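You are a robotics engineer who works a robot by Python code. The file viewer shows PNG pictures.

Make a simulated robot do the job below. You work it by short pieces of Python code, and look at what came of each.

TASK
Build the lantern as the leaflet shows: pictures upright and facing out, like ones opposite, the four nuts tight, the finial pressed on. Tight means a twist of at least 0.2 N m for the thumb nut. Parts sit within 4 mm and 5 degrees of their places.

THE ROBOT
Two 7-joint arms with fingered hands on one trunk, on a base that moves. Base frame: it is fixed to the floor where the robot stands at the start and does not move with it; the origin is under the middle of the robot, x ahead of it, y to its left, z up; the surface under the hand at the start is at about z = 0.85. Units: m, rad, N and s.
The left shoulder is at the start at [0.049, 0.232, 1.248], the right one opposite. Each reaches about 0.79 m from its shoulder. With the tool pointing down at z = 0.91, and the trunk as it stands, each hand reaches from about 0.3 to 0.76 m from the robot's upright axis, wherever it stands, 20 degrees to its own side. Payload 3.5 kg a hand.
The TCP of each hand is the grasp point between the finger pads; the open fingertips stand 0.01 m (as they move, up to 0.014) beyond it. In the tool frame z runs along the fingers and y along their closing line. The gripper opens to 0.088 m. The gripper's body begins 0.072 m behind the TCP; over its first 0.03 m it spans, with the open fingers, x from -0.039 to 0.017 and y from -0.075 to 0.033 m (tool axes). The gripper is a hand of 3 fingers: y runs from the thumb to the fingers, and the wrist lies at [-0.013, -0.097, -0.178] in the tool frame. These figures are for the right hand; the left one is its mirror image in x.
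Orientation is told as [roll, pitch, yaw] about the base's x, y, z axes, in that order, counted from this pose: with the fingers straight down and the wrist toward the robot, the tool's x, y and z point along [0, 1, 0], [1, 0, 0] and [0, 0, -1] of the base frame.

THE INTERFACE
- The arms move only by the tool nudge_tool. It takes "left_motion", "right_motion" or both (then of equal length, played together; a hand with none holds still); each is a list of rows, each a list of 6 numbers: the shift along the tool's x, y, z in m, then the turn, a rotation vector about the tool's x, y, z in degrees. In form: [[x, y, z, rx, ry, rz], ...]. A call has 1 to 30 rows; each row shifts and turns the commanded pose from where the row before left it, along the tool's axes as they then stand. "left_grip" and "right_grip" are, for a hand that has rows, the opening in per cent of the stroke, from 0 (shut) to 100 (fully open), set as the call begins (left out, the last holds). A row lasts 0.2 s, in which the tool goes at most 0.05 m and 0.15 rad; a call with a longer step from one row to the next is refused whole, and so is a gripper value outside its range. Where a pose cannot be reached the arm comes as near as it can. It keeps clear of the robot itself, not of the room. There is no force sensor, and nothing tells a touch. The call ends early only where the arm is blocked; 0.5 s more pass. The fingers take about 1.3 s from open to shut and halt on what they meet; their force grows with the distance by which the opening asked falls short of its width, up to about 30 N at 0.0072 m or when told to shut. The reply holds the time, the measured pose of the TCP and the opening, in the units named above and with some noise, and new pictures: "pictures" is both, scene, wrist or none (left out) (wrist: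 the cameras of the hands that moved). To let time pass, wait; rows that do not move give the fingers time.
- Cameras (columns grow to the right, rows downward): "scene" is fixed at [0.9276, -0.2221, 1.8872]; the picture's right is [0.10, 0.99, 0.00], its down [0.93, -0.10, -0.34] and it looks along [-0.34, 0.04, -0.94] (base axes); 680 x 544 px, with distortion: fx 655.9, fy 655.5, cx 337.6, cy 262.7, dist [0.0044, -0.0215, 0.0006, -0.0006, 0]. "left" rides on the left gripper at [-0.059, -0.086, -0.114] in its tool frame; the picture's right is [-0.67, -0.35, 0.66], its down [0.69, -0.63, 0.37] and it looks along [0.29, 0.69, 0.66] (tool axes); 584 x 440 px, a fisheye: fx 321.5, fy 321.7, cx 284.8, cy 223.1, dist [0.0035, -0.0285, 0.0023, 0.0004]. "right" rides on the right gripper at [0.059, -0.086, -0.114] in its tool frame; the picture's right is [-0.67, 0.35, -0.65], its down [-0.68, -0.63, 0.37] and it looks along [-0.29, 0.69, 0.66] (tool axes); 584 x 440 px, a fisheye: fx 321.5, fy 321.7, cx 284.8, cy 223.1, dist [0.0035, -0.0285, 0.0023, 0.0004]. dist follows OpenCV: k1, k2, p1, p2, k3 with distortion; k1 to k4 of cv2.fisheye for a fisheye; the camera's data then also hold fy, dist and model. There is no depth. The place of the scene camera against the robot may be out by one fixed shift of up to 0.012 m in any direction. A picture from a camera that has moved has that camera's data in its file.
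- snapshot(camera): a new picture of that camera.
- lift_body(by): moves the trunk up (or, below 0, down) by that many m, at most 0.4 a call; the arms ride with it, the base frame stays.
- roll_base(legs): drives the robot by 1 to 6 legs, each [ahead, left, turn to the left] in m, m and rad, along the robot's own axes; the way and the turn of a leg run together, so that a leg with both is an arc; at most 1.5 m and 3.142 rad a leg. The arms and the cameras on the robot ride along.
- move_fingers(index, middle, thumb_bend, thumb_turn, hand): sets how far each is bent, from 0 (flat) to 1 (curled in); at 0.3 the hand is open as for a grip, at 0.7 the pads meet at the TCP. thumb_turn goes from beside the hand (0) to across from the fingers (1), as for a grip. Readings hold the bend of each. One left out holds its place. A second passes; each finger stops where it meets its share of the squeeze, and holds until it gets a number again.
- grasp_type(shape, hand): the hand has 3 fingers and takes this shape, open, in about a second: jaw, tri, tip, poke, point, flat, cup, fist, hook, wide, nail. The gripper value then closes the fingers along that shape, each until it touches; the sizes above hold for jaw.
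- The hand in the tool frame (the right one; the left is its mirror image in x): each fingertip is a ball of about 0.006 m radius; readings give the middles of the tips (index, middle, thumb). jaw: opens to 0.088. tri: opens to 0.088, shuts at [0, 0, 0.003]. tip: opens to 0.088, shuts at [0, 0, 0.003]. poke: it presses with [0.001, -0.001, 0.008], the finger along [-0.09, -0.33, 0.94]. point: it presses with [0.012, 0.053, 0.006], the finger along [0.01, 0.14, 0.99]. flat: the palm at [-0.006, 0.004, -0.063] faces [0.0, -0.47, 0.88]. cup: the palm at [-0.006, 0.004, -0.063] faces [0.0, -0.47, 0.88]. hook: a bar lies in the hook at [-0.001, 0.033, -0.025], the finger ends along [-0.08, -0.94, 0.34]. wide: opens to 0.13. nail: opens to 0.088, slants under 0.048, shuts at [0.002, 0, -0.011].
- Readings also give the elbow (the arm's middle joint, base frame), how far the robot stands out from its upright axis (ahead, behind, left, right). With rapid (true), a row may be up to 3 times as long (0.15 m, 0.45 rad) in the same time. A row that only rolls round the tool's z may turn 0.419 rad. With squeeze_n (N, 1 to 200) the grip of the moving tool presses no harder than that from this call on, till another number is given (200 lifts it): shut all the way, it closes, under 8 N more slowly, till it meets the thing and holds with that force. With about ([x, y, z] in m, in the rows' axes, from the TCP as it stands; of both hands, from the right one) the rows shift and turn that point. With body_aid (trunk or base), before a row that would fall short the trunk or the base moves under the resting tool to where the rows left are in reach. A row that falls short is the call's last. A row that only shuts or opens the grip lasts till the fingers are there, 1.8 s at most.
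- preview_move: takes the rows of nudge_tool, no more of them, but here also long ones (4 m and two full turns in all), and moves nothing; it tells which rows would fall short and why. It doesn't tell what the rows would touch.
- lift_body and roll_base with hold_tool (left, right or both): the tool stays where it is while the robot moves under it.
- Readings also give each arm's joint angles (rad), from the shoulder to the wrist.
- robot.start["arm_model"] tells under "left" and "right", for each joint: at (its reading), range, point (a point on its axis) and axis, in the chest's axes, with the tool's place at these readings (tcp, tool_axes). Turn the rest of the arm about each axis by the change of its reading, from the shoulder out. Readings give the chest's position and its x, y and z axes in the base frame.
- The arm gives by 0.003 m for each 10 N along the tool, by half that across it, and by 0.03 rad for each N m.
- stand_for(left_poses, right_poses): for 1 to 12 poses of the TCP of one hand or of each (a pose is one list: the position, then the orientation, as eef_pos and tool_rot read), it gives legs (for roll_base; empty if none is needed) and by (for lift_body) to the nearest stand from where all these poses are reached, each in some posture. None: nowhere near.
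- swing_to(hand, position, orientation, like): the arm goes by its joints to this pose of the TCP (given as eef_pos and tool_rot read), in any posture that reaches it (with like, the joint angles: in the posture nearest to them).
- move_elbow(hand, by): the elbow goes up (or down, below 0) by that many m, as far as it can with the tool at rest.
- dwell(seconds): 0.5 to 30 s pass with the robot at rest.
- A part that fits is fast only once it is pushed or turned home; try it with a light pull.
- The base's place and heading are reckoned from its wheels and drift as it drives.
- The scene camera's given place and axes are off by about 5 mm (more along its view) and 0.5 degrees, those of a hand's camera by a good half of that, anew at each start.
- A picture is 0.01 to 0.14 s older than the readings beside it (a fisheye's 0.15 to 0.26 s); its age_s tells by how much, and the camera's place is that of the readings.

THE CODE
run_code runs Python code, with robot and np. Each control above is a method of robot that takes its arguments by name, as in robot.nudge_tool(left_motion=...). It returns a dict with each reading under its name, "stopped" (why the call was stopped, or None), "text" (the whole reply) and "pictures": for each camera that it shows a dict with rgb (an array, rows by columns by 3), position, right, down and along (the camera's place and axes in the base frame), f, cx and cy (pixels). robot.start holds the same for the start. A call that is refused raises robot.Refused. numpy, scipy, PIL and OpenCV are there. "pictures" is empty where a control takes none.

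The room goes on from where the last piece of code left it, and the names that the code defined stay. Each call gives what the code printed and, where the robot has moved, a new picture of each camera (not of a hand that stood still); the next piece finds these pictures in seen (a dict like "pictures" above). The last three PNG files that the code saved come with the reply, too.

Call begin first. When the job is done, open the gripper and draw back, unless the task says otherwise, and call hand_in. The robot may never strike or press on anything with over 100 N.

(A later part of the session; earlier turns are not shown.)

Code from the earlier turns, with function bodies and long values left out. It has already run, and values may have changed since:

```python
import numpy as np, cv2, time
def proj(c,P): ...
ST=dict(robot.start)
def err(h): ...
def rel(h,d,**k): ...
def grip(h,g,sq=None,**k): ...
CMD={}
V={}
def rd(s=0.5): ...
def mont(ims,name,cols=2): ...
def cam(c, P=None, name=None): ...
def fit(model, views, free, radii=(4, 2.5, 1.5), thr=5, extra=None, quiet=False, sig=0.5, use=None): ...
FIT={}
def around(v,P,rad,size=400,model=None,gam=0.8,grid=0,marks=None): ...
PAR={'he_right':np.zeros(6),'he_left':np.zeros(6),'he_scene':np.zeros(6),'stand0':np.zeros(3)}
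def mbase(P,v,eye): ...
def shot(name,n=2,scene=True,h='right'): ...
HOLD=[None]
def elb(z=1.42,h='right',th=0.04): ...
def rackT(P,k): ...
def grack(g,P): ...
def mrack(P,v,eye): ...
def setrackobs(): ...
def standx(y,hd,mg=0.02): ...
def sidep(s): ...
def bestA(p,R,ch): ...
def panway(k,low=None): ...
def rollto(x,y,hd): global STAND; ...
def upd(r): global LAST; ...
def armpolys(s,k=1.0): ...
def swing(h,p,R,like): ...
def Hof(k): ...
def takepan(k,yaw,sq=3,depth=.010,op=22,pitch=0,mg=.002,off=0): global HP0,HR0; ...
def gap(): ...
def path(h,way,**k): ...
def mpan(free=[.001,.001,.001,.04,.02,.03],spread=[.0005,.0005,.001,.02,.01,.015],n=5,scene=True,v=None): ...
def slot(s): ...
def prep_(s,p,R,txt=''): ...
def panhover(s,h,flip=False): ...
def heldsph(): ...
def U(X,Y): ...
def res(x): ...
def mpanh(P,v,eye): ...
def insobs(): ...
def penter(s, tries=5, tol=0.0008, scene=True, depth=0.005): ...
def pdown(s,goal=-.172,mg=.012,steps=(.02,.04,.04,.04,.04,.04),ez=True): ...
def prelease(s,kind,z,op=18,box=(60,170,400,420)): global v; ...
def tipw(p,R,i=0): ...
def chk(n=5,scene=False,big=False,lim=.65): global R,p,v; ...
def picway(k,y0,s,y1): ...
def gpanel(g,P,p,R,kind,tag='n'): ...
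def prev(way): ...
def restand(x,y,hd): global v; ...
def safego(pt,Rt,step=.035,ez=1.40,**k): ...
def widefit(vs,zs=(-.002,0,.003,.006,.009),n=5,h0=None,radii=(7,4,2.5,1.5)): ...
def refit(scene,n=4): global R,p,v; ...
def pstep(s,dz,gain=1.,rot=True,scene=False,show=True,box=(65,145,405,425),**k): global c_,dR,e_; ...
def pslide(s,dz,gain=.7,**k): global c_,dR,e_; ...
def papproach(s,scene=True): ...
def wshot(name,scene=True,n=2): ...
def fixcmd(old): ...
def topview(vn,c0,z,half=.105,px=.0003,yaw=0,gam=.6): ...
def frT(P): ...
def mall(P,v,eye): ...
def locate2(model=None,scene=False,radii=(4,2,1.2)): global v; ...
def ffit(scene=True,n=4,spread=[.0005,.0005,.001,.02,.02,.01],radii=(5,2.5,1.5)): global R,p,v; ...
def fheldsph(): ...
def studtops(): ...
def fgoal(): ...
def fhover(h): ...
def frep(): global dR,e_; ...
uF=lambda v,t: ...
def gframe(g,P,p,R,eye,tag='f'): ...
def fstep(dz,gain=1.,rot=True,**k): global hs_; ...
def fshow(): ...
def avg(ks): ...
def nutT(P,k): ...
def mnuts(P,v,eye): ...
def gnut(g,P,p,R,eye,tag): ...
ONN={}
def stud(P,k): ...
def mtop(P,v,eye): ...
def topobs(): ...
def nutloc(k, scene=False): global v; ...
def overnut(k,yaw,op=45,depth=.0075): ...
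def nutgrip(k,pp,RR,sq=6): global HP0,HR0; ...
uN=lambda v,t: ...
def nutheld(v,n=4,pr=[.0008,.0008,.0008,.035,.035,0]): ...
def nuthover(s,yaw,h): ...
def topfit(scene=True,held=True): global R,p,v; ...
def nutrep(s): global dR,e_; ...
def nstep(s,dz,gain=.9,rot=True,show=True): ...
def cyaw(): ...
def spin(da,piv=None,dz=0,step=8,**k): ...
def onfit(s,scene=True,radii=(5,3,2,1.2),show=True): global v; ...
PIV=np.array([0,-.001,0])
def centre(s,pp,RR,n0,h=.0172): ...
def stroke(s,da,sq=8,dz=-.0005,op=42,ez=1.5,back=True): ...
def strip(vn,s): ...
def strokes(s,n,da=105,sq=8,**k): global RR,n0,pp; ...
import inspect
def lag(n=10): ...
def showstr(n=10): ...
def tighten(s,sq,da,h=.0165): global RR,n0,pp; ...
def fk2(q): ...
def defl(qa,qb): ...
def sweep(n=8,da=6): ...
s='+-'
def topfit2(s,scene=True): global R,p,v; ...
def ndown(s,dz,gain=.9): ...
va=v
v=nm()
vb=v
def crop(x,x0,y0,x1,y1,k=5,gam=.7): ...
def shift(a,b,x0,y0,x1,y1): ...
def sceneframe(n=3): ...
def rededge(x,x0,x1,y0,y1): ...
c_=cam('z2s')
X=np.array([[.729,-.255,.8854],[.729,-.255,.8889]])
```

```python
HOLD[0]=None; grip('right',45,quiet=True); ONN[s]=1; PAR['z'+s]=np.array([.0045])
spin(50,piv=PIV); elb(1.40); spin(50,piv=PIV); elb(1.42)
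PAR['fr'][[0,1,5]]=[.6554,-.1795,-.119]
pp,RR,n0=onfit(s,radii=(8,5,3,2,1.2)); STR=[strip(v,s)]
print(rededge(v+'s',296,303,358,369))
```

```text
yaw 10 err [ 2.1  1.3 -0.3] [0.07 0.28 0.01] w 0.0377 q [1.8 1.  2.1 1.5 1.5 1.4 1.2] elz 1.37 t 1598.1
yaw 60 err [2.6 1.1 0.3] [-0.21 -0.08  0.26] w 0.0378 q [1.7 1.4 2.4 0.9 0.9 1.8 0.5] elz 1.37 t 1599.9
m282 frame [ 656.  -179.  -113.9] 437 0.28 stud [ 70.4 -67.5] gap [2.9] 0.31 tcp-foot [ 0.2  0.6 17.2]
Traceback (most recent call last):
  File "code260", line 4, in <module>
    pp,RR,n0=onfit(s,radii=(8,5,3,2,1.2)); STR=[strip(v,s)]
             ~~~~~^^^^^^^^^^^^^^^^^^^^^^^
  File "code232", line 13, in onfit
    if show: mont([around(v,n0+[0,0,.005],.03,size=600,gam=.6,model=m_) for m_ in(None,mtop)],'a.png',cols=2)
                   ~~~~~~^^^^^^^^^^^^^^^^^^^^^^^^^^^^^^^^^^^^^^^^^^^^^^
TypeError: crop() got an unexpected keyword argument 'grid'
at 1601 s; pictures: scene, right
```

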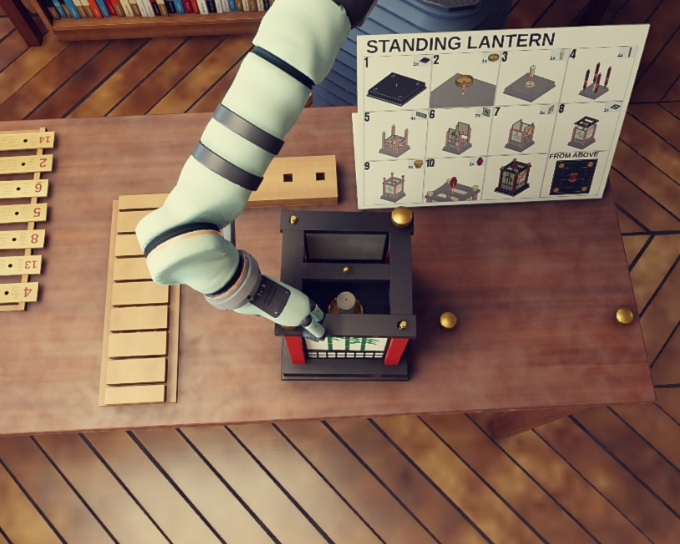

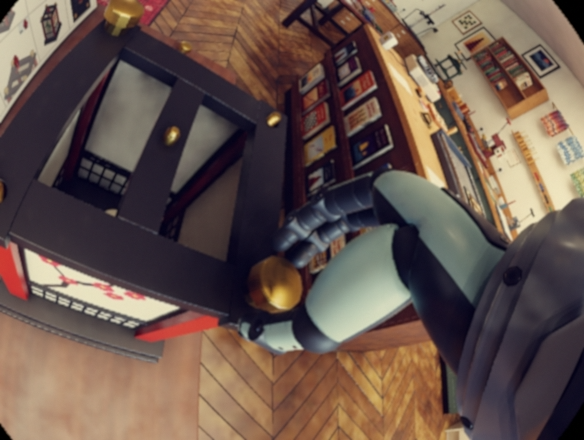

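```python
import linecache,re
crop2=crop
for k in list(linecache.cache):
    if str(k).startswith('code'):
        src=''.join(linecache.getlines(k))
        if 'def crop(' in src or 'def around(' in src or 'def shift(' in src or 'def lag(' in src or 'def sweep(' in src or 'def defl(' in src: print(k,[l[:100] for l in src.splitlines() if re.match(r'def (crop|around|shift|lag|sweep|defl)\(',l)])
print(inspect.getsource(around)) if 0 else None
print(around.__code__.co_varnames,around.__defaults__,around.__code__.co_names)
import dis; dis.dis(around)
```

```text
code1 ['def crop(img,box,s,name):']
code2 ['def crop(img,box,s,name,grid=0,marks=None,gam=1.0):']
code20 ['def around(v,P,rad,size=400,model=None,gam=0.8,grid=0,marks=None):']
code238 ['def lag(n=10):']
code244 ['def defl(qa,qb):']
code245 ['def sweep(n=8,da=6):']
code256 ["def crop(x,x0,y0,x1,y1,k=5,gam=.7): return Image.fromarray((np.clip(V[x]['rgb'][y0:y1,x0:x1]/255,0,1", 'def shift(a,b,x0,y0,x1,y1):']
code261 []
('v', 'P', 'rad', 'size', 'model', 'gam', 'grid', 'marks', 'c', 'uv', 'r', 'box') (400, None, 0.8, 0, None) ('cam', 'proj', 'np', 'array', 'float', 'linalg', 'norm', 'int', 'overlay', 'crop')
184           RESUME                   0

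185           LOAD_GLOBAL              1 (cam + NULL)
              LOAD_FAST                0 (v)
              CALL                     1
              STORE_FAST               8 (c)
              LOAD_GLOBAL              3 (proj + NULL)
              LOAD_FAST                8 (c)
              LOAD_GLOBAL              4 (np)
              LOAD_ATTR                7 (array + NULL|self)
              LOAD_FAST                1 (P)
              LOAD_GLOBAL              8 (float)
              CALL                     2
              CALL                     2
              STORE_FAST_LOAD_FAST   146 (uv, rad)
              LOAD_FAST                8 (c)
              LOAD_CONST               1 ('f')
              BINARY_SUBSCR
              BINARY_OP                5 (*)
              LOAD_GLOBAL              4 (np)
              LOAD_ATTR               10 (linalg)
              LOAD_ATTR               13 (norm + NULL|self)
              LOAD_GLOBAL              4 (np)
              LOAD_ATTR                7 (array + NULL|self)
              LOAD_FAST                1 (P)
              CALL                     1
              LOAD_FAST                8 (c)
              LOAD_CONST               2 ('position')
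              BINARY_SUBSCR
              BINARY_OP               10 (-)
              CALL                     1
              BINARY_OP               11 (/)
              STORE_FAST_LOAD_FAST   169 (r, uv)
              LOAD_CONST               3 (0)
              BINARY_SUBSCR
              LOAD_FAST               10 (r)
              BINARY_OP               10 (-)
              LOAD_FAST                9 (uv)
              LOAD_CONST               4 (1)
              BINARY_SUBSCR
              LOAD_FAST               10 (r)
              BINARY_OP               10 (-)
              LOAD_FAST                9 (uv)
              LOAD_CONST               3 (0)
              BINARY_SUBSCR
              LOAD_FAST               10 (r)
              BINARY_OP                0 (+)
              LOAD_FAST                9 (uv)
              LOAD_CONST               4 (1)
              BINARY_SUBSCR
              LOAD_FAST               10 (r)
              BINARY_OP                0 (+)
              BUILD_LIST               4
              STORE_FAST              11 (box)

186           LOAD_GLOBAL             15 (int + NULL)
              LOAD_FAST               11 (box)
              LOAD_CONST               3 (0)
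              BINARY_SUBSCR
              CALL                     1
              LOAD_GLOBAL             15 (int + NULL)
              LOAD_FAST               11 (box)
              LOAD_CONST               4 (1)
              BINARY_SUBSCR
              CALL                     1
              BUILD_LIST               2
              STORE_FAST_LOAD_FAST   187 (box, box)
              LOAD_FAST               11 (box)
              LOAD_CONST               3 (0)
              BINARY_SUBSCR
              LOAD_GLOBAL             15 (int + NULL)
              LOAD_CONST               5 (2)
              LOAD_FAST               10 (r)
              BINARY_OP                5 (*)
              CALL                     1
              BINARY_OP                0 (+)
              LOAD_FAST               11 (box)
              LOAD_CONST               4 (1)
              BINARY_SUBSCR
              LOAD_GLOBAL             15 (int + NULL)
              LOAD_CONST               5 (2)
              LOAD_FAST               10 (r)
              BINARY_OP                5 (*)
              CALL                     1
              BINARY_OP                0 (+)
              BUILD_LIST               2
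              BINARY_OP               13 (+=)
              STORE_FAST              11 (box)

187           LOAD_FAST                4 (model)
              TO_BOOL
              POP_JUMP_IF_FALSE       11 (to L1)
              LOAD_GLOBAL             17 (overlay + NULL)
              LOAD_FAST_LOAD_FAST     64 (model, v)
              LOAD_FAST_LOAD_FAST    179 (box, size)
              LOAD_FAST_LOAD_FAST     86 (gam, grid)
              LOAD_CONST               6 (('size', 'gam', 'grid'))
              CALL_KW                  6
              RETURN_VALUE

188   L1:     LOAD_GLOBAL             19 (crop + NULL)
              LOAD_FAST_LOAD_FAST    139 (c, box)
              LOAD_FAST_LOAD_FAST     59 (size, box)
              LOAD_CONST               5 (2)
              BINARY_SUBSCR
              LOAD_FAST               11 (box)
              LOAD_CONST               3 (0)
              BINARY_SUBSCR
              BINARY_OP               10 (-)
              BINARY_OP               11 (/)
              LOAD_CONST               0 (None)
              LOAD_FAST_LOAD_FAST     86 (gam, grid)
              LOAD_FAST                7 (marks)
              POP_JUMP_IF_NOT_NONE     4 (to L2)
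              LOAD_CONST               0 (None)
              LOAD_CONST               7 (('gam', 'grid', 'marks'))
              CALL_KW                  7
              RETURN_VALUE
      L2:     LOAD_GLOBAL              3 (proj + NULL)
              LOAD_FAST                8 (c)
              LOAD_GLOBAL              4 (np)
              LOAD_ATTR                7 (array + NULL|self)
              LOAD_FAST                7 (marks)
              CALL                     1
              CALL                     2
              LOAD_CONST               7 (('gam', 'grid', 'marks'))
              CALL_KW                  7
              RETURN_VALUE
at 1601 s; pictures: none, as the robot has not moved
```

```python
import ast
def restore(k,name):
    src=''.join(linecache.getlines(k)); t=ast.parse(src)
    for n_ in t.body:
        if isinstance(n_,ast.FunctionDef) and n_.name==name: exec(compile(ast.Module([n_],[]),k,'exec'),globals())
def srcof(name):
    out=None
    for k in sorted([k for k in linecache.cache if str(k).startswith('code')],key=lambda k:int(k[4:])):
        src=''.join(linecache.getlines(k))
        try: t=ast.parse(src)
        except: continue
        for n_ in t.body:
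            if isinstance(n_,ast.FunctionDef) and n_.name==name: out=ast.get_source_segment(src,n_)
    return out
restore('code2','crop')
pp,RR,n0=onfit(s,radii=(8,5,3,2,1.2)); STR=[strip(v,s)]
print(rededge(v+'s',296,303,358,369))
```

```text
m283 frame [ 656.  -179.  -113.4] 435 0.29 stud [ 69.9 -67.3] gap [3.2] 0.34 tcp-foot [ 0.2  0.1 17. ]
Traceback (most recent call last):
  File "code262", line 16, in <module>
    pp,RR,n0=onfit(s,radii=(8,5,3,2,1.2)); STR=[strip(v,s)]
             ~~~~~^^^^^^^^^^^^^^^^^^^^^^^
  File "code232", line 13, in onfit
    if show: mont([around(v,n0+[0,0,.005],.03,size=600,gam=.6,model=m_) for m_ in(None,mtop)],'a.png',cols=2)
                   ~~~~~~^^^^^^^^^^^^^^^^^^^^^^^^^^^^^^^^^^^^^^^^^^^^^^
TypeError: crop() got an unexpected keyword argument 'grid'
at 1602 s; pictures: scene
```

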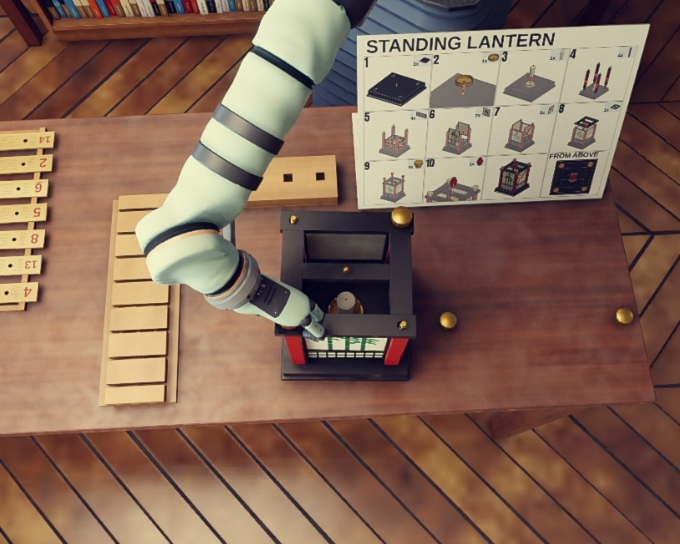

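```python
src=''.join(linecache.getlines('code2'))
m_=re.search(r'^def crop\(.*?(?=^\S)',src[src.index('def crop('):]+'\nX',re.S|re.M); txt=src[src.index('def crop('):]; L_=txt.splitlines(); body=[L_[0]]
for l in L_[1:]:
    if l and not l[0].isspace(): break
    body.append(l)
exec('\n'.join(body)); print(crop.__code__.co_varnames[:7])
pp,RR,n0=onfit(s,radii=(8,5,3,2,1.2)); STR=[strip(v,s)]
print(rededge(v+'s',296,303,358,369))
```

```text
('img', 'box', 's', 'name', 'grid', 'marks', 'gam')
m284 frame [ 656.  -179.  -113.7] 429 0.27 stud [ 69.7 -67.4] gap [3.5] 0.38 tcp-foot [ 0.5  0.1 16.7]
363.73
at 1602 s; pictures: scene, a.png
```

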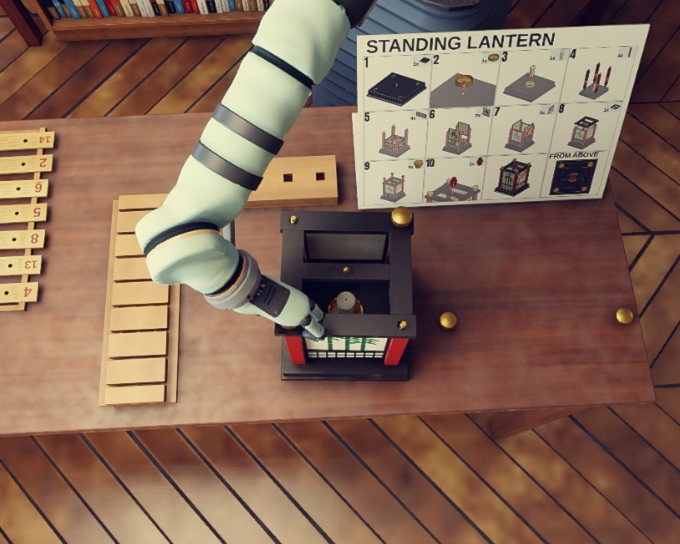

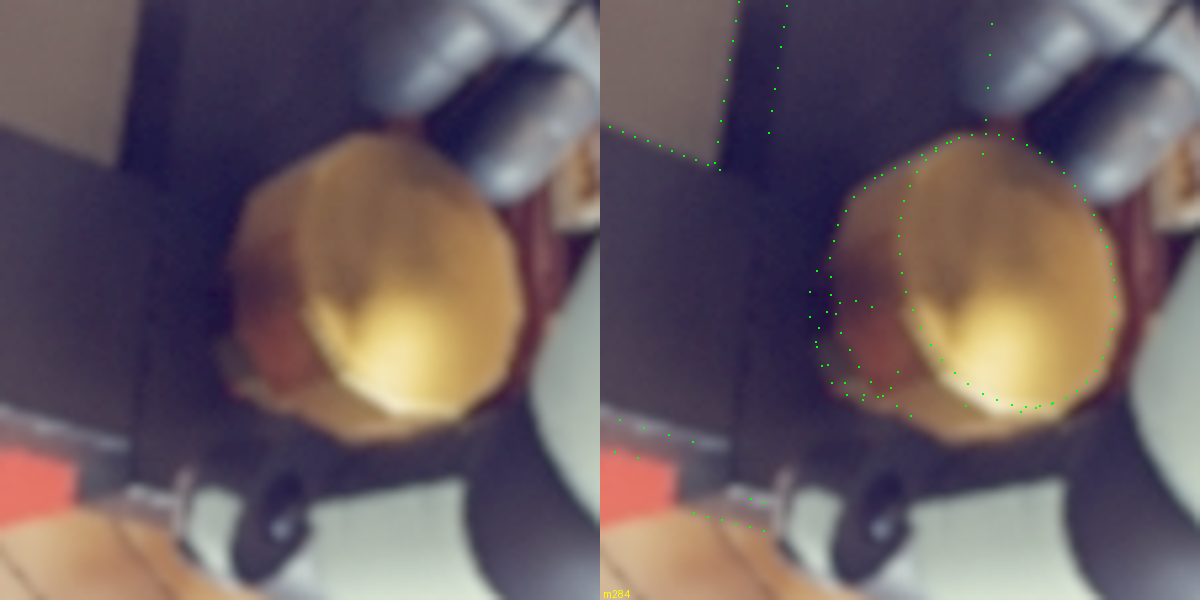

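```python
strokes(s,4,da=100,sq=8,ez=1.40)
```

```text
yaw -40 err [1.1 1.7 0.5] [-0.15  0.17 -0.18] w 0.018 q [1.8 0.8 2.1 1.6 1.4 0.7 2.4] elz 1.37 t 1607.7
yaw 60 err [ 1.7  0.5 -0.3] [ 0.16  0.24 -0.25] w 0.0348 q [2.  1.5 2.5 0.9 0.6 1.6 0.7] elz 1.39 t 1613.3
m285 frame [ 656.  -179.2 -114.9] 321 0.48 stud [ 70.2 -68.1] gap [4.4] 0.51 tcp-foot [-0.4  0.8 14.9]
yaw -40 err [2.6 1.4 0.2] [-0.03  0.14 -0.12] w 0.019 q [1.8 0.8 2.1 1.6 1.4 0.7 2.4] elz 1.38 t 1619.8
yaw 60 err [ 2.5  1.  -0.1] [ 0.27  0.31 -0.14] w 0.0353 q [2.  1.6 2.5 0.9 0.6 1.6 0.7] elz 1.39 t 1625.7
m286 frame [ 656.5 -179.  -109.8] 436 33.22 stud [ 70.5 -68.6] gap [4.7] 0.49 tcp-foot [-0.3  0.7 17.6]
yaw -40 err [1.5 2.6 1. ] [ 0.27 -0.03 -0.06] w 0.0182 q [1.8 0.8 2.1 1.6 1.4 0.7 2.4] elz 1.39 t 1631.3
yaw 60 err [2.9 1.3 1.2] [0.21 0.08 0.03] w 0.0361 q [2.  1.6 2.5 0.9 0.6 1.5 0.7] elz 1.39 t 1637.9
m287 frame [ 656.5 -178.8 -108.3] 453 0.32 stud [ 70.5 -68.6] gap [4.2] 0.51 tcp-foot [ 0.6  1.5 18.3]
yaw -40 err [3.3 2.  0.8] [-0.11  0.14 -0.07] w 0.0188 q [1.9 0.9 2.1 1.6 1.4 0.7 2.4] elz 1.39 t 1643.9
yaw 60 err [2.1 1.2 1. ] [ 0.07  0.29 -0.2 ] w 0.0349 q [2.  1.6 2.5 0.9 0.5 1.5 0.8] elz 1.39 t 1649.1
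m288 frame [ 656.6 -178.8 -106.8] 449 0.32 stud [ 70.5 -68.7] gap [3.9] 0.48 tcp-foot [ 0.6  0.5 17.6]
at 1650 s; pictures: scene, a.png, b.png
```

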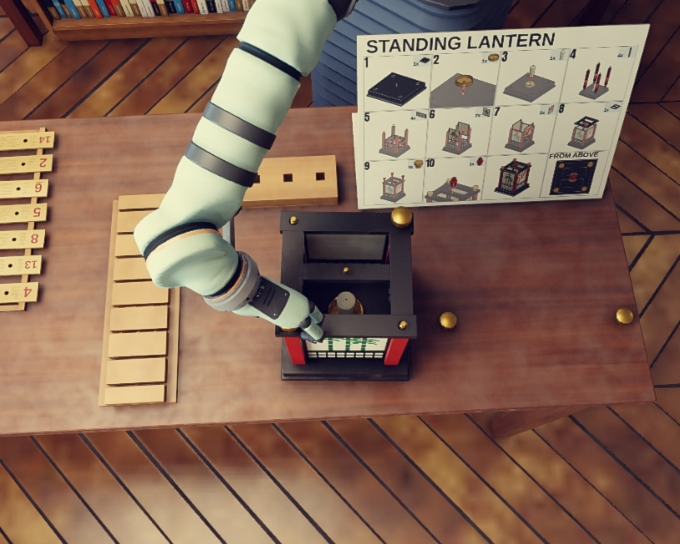

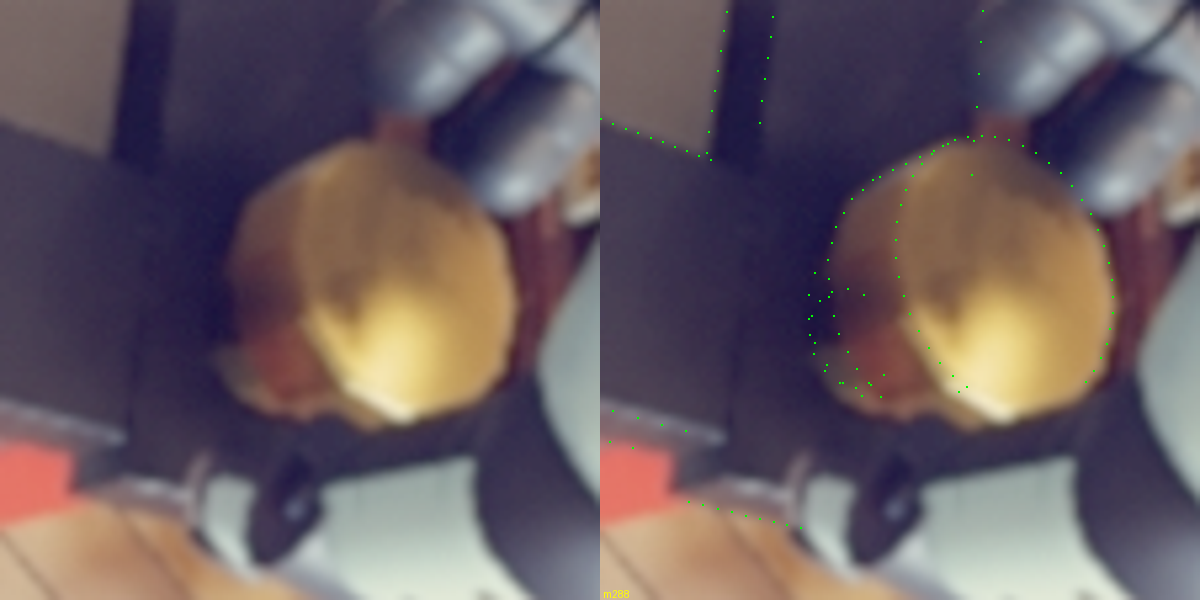

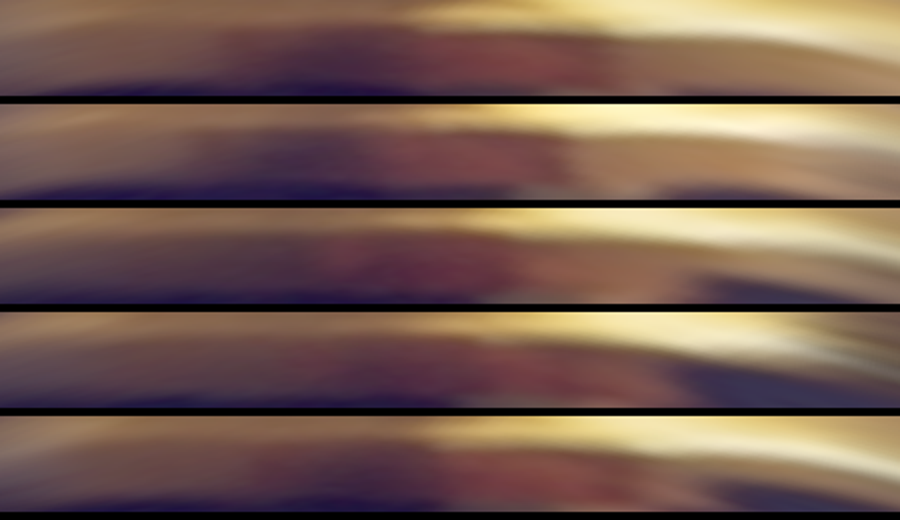

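```python
strokes(s,8,da=100,sq=8,ez=1.38)
```

```text
yaw -40 err [ 2.1  1.7 -0.5] [ 0.06  0.07 -0.18] w 0.0206 q [1.9 0.9 2.1 1.6 1.3 0.6 2.4] elz 1.4 t 1654.4
yaw 60 err [2.5 0.4 2.3] [0.3  0.36 0.15] w 0.0361 q [2.1 1.6 2.5 0.9 0.5 1.5 0.8] elz 1.39 t 1659.3
m289 frame [ 656.7 -178.6 -105.2] 458 0.34 stud [ 70.7 -68.7] gap [4.3] 0.52 tcp-foot [-0.2  0.3 18.3]
yaw -40 err [1.4 2.2 3.5] [ 0.01  0.11 -0.18] w 0.0185 q [1.9 0.9 2.2 1.6 1.3 0.6 2.4] elz 1.4 t 1665.7
yaw 60 err [1.6 1.4 0.7] [ 0.06  0.29 -0.02] w 0.0341 q [2.  1.6 2.6 0.9 0.5 1.5 0.8] elz 1.39 t 1671.1
m290 frame [ 657.  -178.5 -101.6] 440 0.33 stud [ 70.5 -69. ] gap [2.4] 0.45 tcp-foot [ 0.4  1.  17.5]
yaw -40 err [2.5 1.6 0.1] [ 0.26  0.13 -0.06] w 0.0171 q [1.9 0.9 2.2 1.6 1.3 0.6 2.4] elz 1.39 t 1676.1
yaw 60 err [ 4.6 -1.1 -0.2] [-0.14 -0.18  0.2 ] w 0.0371 q [2.1 1.6 2.6 0.9 0.5 1.5 0.8] elz 1.39 t 1681.7
m291 frame [ 657.2 -178.2  -96.9] 338 0.44 stud [ 70.2 -68.3] gap [2.9] 0.15 tcp-foot [ 1.3  1.4 16.9]
yaw -40 err [2.1 3.  0.2] [-0.09 -0.11 -0.18] w 0.0191 q [1.9 0.9 2.1 1.6 1.4 0.6 2.4] elz 1.4 t 1687.7
yaw 60 err [3.2 1.7 1.5] [-0.    0.07 -0.08] w 0.0348 q [2.1 1.6 2.6 0.9 0.5 1.5 0.8] elz 1.39 t 1693.4
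m292 frame [ 656.7 -178.5 -102.5] 330 0.41 stud [ 69.9 -68.3] gap [0.6] 0.49 tcp-foot [ 1.2  0.5 17.6]
yaw -40 err [3.4 3.1 1.8] [-0.03  0.14 -0.07] w 0.0192 q [1.9 0.9 2.2 1.6 1.3 0.6 2.4] elz 1.39 t 1698.4
yaw 60 err [ 3.3  1.7 -0.3] [ 0.07 -0.04 -0.03] w 0.0363 q [2.1 1.6 2.6 0.9 0.5 1.5 0.8] elz 1.39 t 1703.8
m293 frame [ 656.8 -178.6 -102.5] 440 0.33 stud [ 70.4 -69.2] gap [1.7] 0.49 tcp-foot [ 1.4  0.8 18.3]
yaw -40 err [2.1 2.4 1.5] [ 0.38  0.1  -0.01] w 0.0186 q [1.9 0.9 2.2 1.6 1.3 0.6 2.4] elz 1.4 t 1709.7
yaw 60 err [2.8 0.9 0.8] [0.42 0.22 0.21] w 0.0346 q [2.  1.6 2.6 0.9 0.5 1.5 0.8] elz 1.39 t 1715.2
m294 frame [ 657.1 -178.3  -98.6] 439 0.29 stud [ 70.3 -69.5] gap [0.8] 0.4 tcp-foot [ 0.7  0.1 17.9]
yaw -40 err [1.6 1.1 1.3] [ 0.29  0.17 -0.18] w 0.0195 q [1.9 0.9 2.2 1.6 1.3 0.6 2.4] elz 1.4 t 1721.1
yaw 60 err [ 3.7  1.5 -0.4] [-0.01  0.27 -0.08] w 0.0347 q [2.1 1.6 2.5 0.9 0.5 1.5 0.8] elz 1.39 t 1726.9
m295 frame [ 657.2 -178.2  -97.5] 450 0.31 stud [ 70.  -69.4] gap [0.8] 0.48 tcp-foot [ 0.9  0.  18.1]
yaw -40 err [ 3.5  2.1 -0.4] [ 0.17  0.2  -0.12] w 0.0183 q [1.9 0.9 2.2 1.6 1.3 0.6 2.4] elz 1.4 t 1732.6
yaw 60 err [ 3.6  0.8 -0.4] [0.28 0.1  0.2 ] w 0.0352 q [2.  1.6 2.6 0.9 0.5 1.5 0.8] elz 1.38 t 1737.7
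m296 frame [ 657.2 -178.3  -99.1] 435 0.3 stud [ 69.9 -69.4] gap [0.7] 0.48 tcp-foot [ 0.8  0.6 17.4]
at 1738 s; pictures: scene, right, a.png, b.png
```

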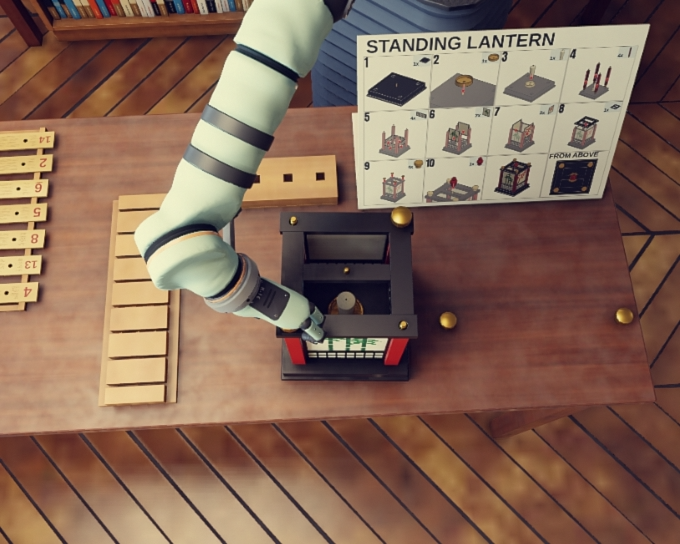

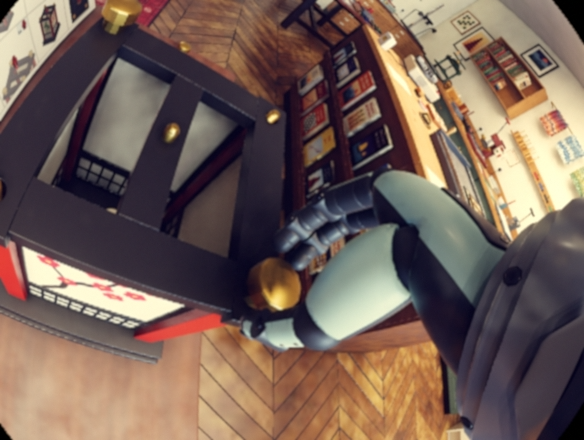

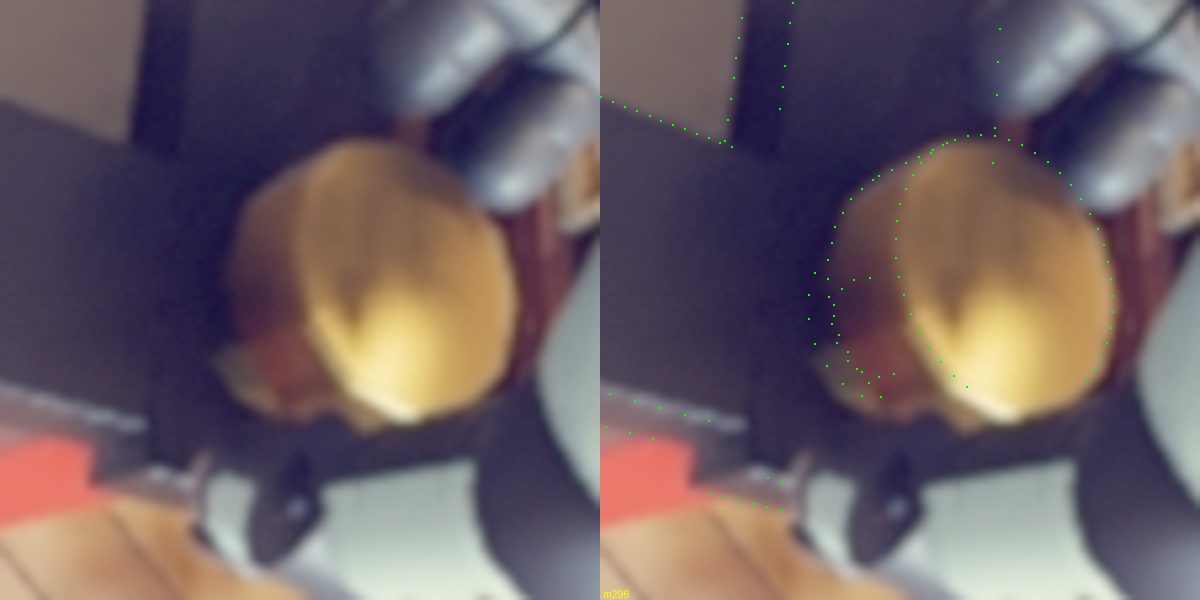

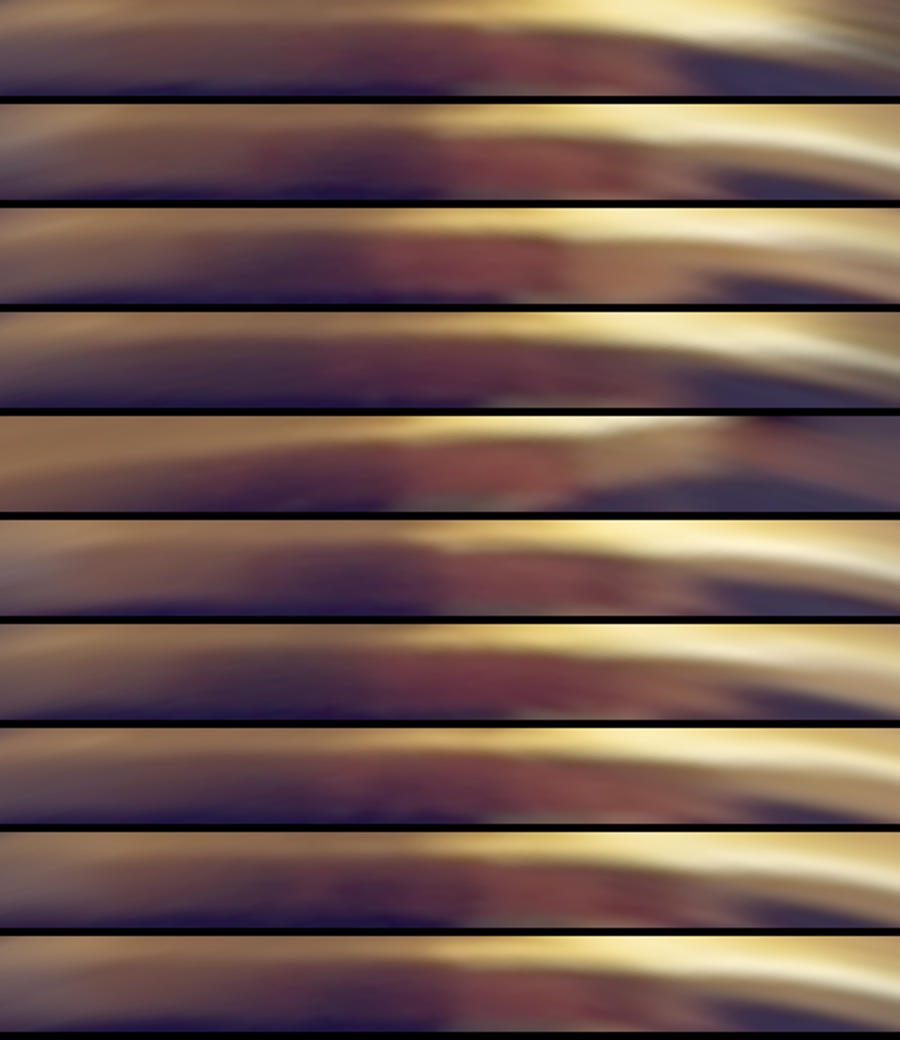

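```python
strokes(s,3,da=100,sq=8,ez=1.38); showstr(6)
```

```text
yaw -40 err [ 3.5  1.8 -0.8] [ 0.12 -0.13  0.05] w 0.0222 q [1.9 0.9 2.2 1.6 1.4 0.6 2.4] elz 1.39 t 1742.9
yaw 60 err [5.1 0.5 0.1] [-0.1   0.12 -0.03] w 0.0338 q [2.  1.6 2.6 0.9 0.5 1.5 0.8] elz 1.38 t 1747.9
m297 frame [ 657.3 -178.3  -98. ] 310 0.45 stud [ 69.3 -68.9] gap [1.1] 0.49 tcp-foot [ 1.7  0.2 16.9]
yaw -40 err [2.3 1.9 1. ] [ 0.3   0.09 -0.18] w 0.0204 q [1.9 0.9 2.2 1.6 1.4 0.6 2.4] elz 1.4 t 1754.6
yaw 60 err [ 3.3 -0.2  0.5] [ 0.01  0.19 -0.2 ] w 0.0352 q [2.1 1.6 2.5 0.9 0.5 1.5 0.8] elz 1.39 t 1760.5
m298 frame [ 656.8 -178.8 -106.1] 429 0.3 stud [ 69.6 -69. ] gap [1.3] 0.56 tcp-foot [ 1.2  2.7 17.6]
yaw -40 err [5.6 3.  1.1] [ 0.06 -0.01 -0.24] w 0.0177 q [1.9 0.9 2.2 1.6 1.3 0.6 2.4] elz 1.4 t 1766.4
yaw 60 err [4.5 1.1 0.9] [ 0.06  0.16 -0.14] w 0.0371 q [2.1 1.6 2.6 0.9 0.5 1.5 0.8] elz 1.39 t 1772.1
m299 frame [ 657.3 -181.4 -130.6] 452 0.32 stud [ 69.6 -69.1] gap [1.1] 0.5 tcp-foot [ 2.6  4.5 17.3]
at 1773 s; pictures: scene, a.png, b.png
```

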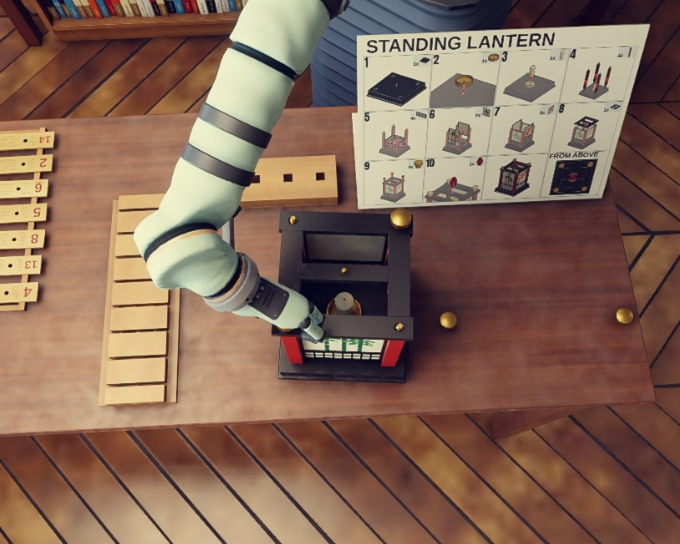

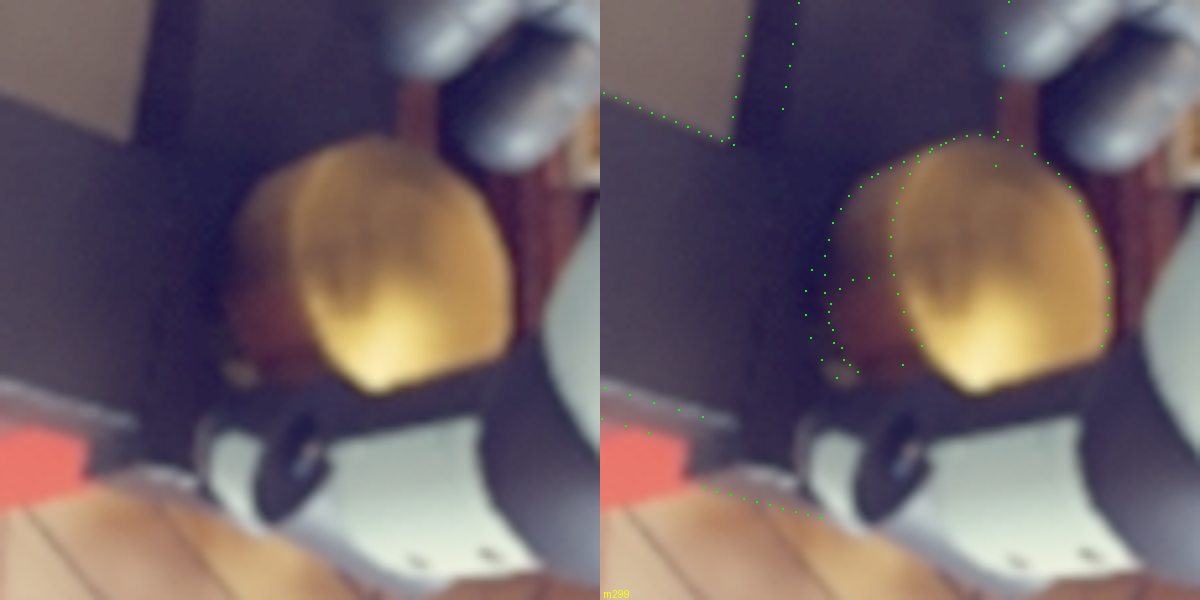

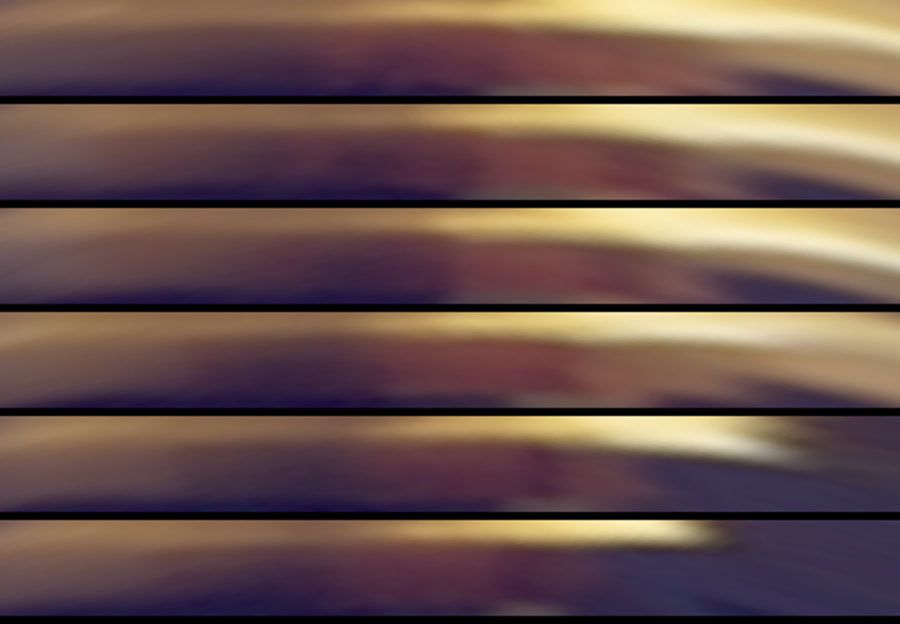

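```python
def basefit(x):
    fit(mall,[x],{'base':[.004,.004,0,.04] if len(PAR['base'])==4 else [.004,.004,0,0,0,.04]},radii=(5,3,2,1.2),quiet=True,use=lambda v,t:t[:1]=='b'); print('base',(PAR['base']*1000).round(1),len(FIT[x][1]),np.median(np.abs(FIT[x][1])).round(2))
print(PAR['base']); print(srcof('mall'))
for n_ in ('mbase','gbase','mlan'): print(srcof(n_))
```

```text
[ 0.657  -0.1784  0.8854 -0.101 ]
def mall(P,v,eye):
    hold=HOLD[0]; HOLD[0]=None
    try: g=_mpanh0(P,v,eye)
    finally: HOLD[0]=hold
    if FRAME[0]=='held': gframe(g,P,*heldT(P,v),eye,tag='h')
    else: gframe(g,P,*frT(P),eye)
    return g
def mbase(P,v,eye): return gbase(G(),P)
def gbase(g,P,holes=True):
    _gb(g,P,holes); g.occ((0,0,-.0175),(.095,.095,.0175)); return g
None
at 1773 s; pictures: none, as the robot has not moved
```

```python
def basefit(x):
    fit(mbase,[x],{'base':[.004,.004,0,.04]},radii=(5,3,2,1.2),quiet=True); print('base',(PAR['base']*1000).round(1),len(FIT[x][1]),np.median(np.abs(FIT[x][1])).round(2))
b0=PAR['base'].copy()
basefit('m284s'); basefit('m297s'); basefit('m298s'); basefit('m299s')
centre(s,pp,RR,n0,.0165); pp,RR,n0=onfit(s,radii=(8,5,3,2,1.2)); STR.append(strip(v,s))
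def tighten(s,sq,da,h=.0165):
    global pp,RR,n0
    centre(s,pp,RR,n0,h)
    grip('right',0,sq=sq,quiet=True); rd(.5)
    spin(-da,piv=PIV); rd(.5); qa=ST['right_joint angles']; tp=ST['right_fingertips']; print('loaded frame',sceneframe(2),tp)
    grip('right',42,quiet=True); rd(.5); d=defl(qa,ST['right_joint angles']); print('deflection',d,'torque est',round(d[1][2]/30,2),'free frame',sceneframe(2))
    spin(da,piv=PIV)
    pp,RR,n0=onfit(s,radii=(8,5,3,2,1.2)); STR.append(strip(v,s)); showstr(5); basefit(v+'s')
tighten(s,14,40)
```

```text
base [ 660.2 -181.8  885.4 -103.7] 61 0.13
base [ 660.5 -181.9  885.4 -101.8] 63 0.22
base [ 660.7 -182.8  885.4  -91.4] 62 0.15
base [ 661.9 -185.7  885.4 -102.7] 61 0.43
m300 frame [ 657.2 -181.5 -131.3] 428 0.27 stud [ 69.7 -69.1] gap [1.1] 0.49 tcp-foot [ 0.7  1.  17.1]
yaw 20 err [3.9 1.7 0.3] [-0.03  0.08  0.15] w 0.0171 q [2.3 1.3 2.2 1.4 1.1 1.  1.1] elz 1.44 t 1777.2
loaded frame [ 657.5 -181.7 -130.9] [[0.0087, 0.0109, 0.0027], [-0.0079, 0.0134, 0.0023], [-0.0041, -0.0196, 0.0016]]
deflection (array([ 0. , -0.6,  0. ]), array([-2.2, -1.3,  8.6])) torque est 0.29 free frame [ 657.5 -181.8 -130.2]
yaw 60 err [3.6 1.7 1.7] [-0.05  0.09 -0.03] w 0.0367 q [2.1 1.6 2.5 0.9 0.5 1.5 0.8] elz 1.39 t 1782.7
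m301 frame [ 657.5 -181.6 -131.8] 427 0.29 stud [ 69.7 -68.9] gap [1.] 0.51 tcp-foot [-0.1  2.9 17. ]
base [ 661.9 -186.2  885.4 -101.8] 58 0.5
at 1783 s; pictures: scene, a.png, b.png
```

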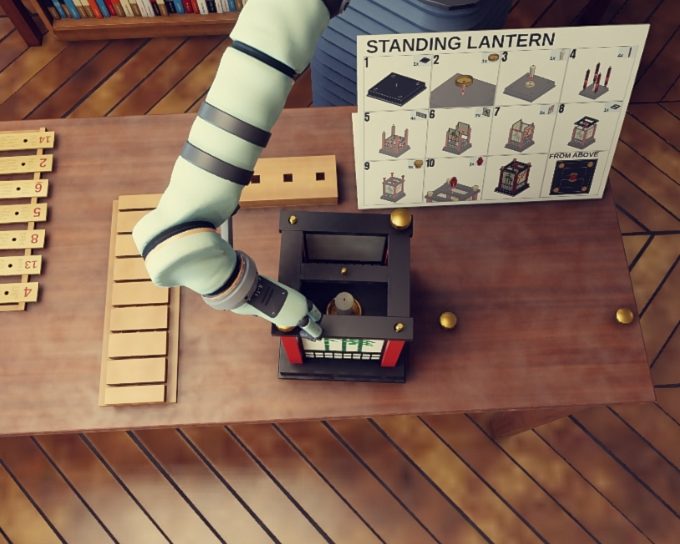

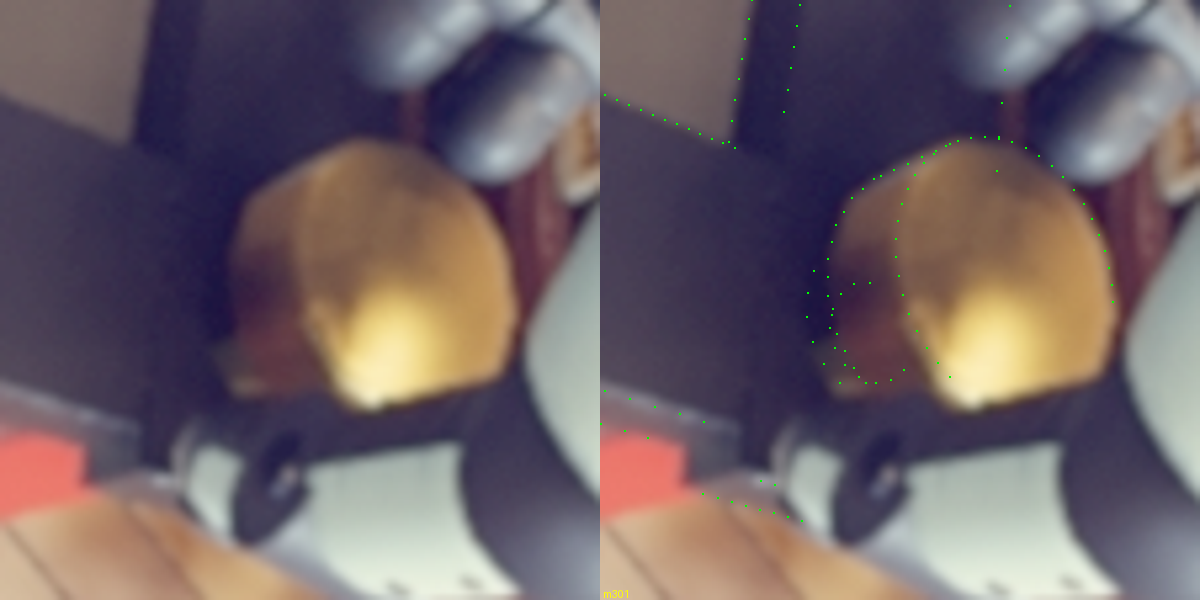

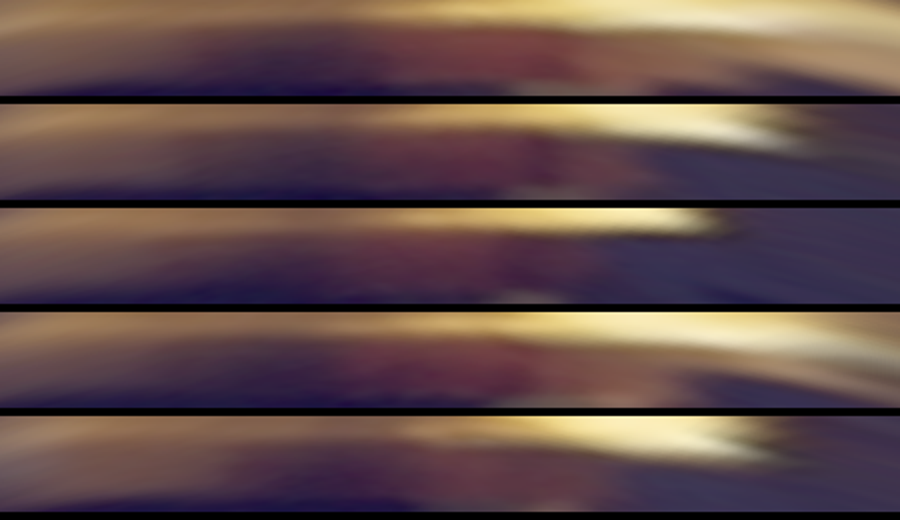

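```python
tighten(s,22,50)
```

```text
yaw 10 err [3.4 2.3 0.4] [0.21 0.13 0.47] w 0.0152 q [2.2 1.3 2.2 1.4 1.3 0.9 1.2] elz 1.44 t 1787.7
loaded frame [ 657.4 -182.2 -133.9] [[0.009, 0.0108, 0.0036], [-0.0098, 0.0144, 0.0036], [-0.0051, -0.0168, 0.0022]]
deflection (array([-0.6, -0.6, -0.6]), array([ 1.7, -0.1,  9.1])) torque est 0.3 free frame [ 657.5 -181.8 -130. ]
yaw 60 err [4.1 2.2 0.2] [-0.11 -0.01  0.03] w 0.0377 q [2.1 1.6 2.6 0.9 0.5 1.5 0.8] elz 1.39 t 1793.1
m302 frame [ 657.5 -181.6 -131.9] 429 0.29 stud [ 69.7 -69.1] gap [0.8] 0.49 tcp-foot [ 0.9  0.9 16. ]
base [ 663.  -186.8  885.4  -86.7] 56 0.43
at 1794 s; pictures: scene, a.png, b.png
```

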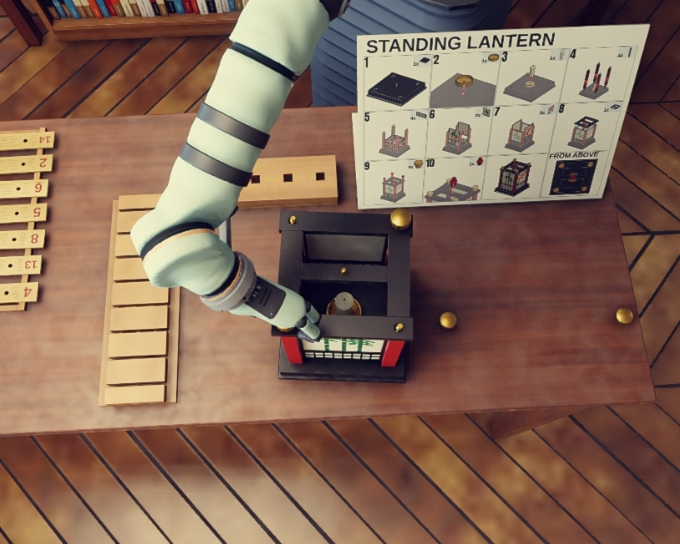

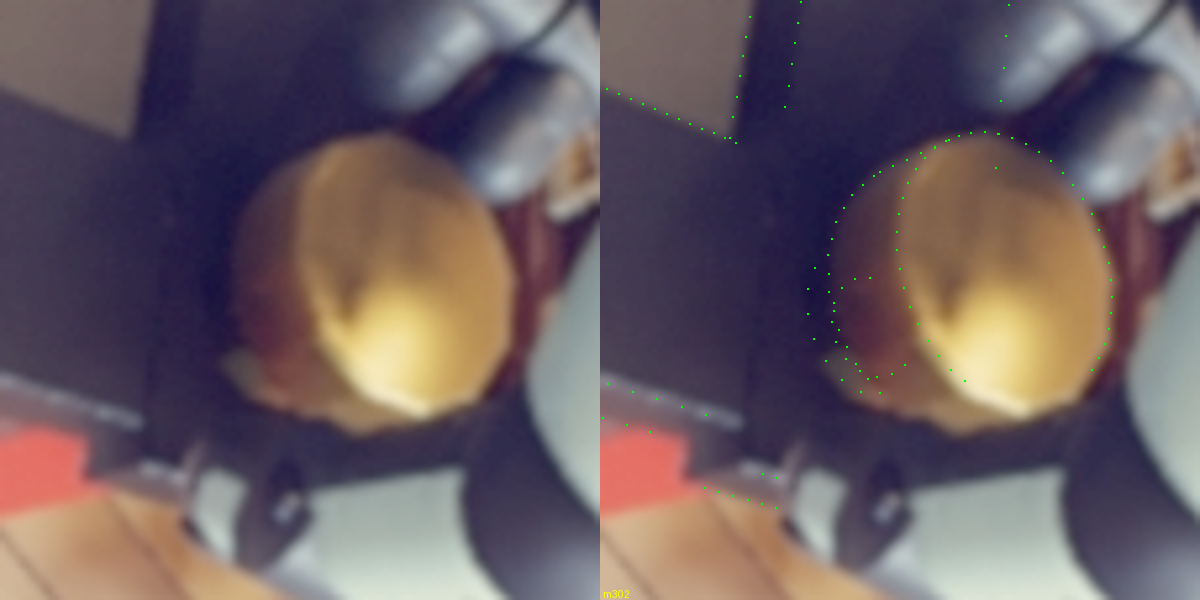

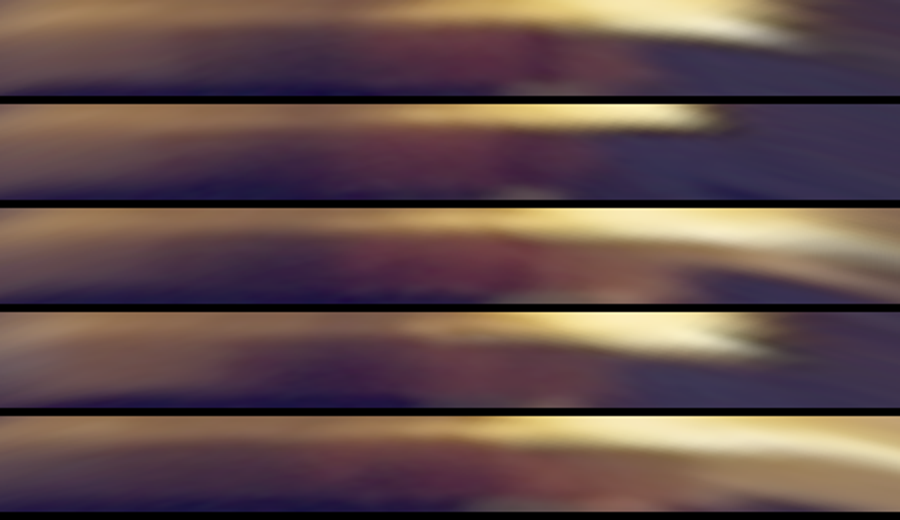

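```python
tighten(s,30,45)
```

```text
yaw 15 err [ 4.   3.6 -0.6] [0.41 0.03 0.34] w 0.0114 q [2.2 1.3 2.2 1.4 1.2 0.9 1.2] elz 1.44 t 1797.6
loaded frame [ 657.9 -184.5 -131. ] [[0.0075, 0.007, 0.0021], [-0.0091, 0.0136, 0.0035], [-0.012, -0.0161, 0.0011]]
deflection (array([-0.5, -0.5, -1.6]), array([ 3.3, -1.2,  5.5])) torque est 0.18 free frame [ 657.6 -181.9 -130.1]
yaw 60 err [4.6 3.3 0.8] [ 0.33 -0.06 -0.08] w 0.0378 q [2.1 1.6 2.6 0.9 0.5 1.5 0.8] elz 1.39 t 1802.7
m303 frame [ 657.6 -181.7 -131.7] 432 0.29 stud [ 69.7 -69. ] gap [1.1] 0.46 tcp-foot [ 0.7  1.6 16.8]
base [ 662.7 -187.   885.4  -91.8] 55 0.37
at 1803 s; pictures: scene, a.png, b.png
```

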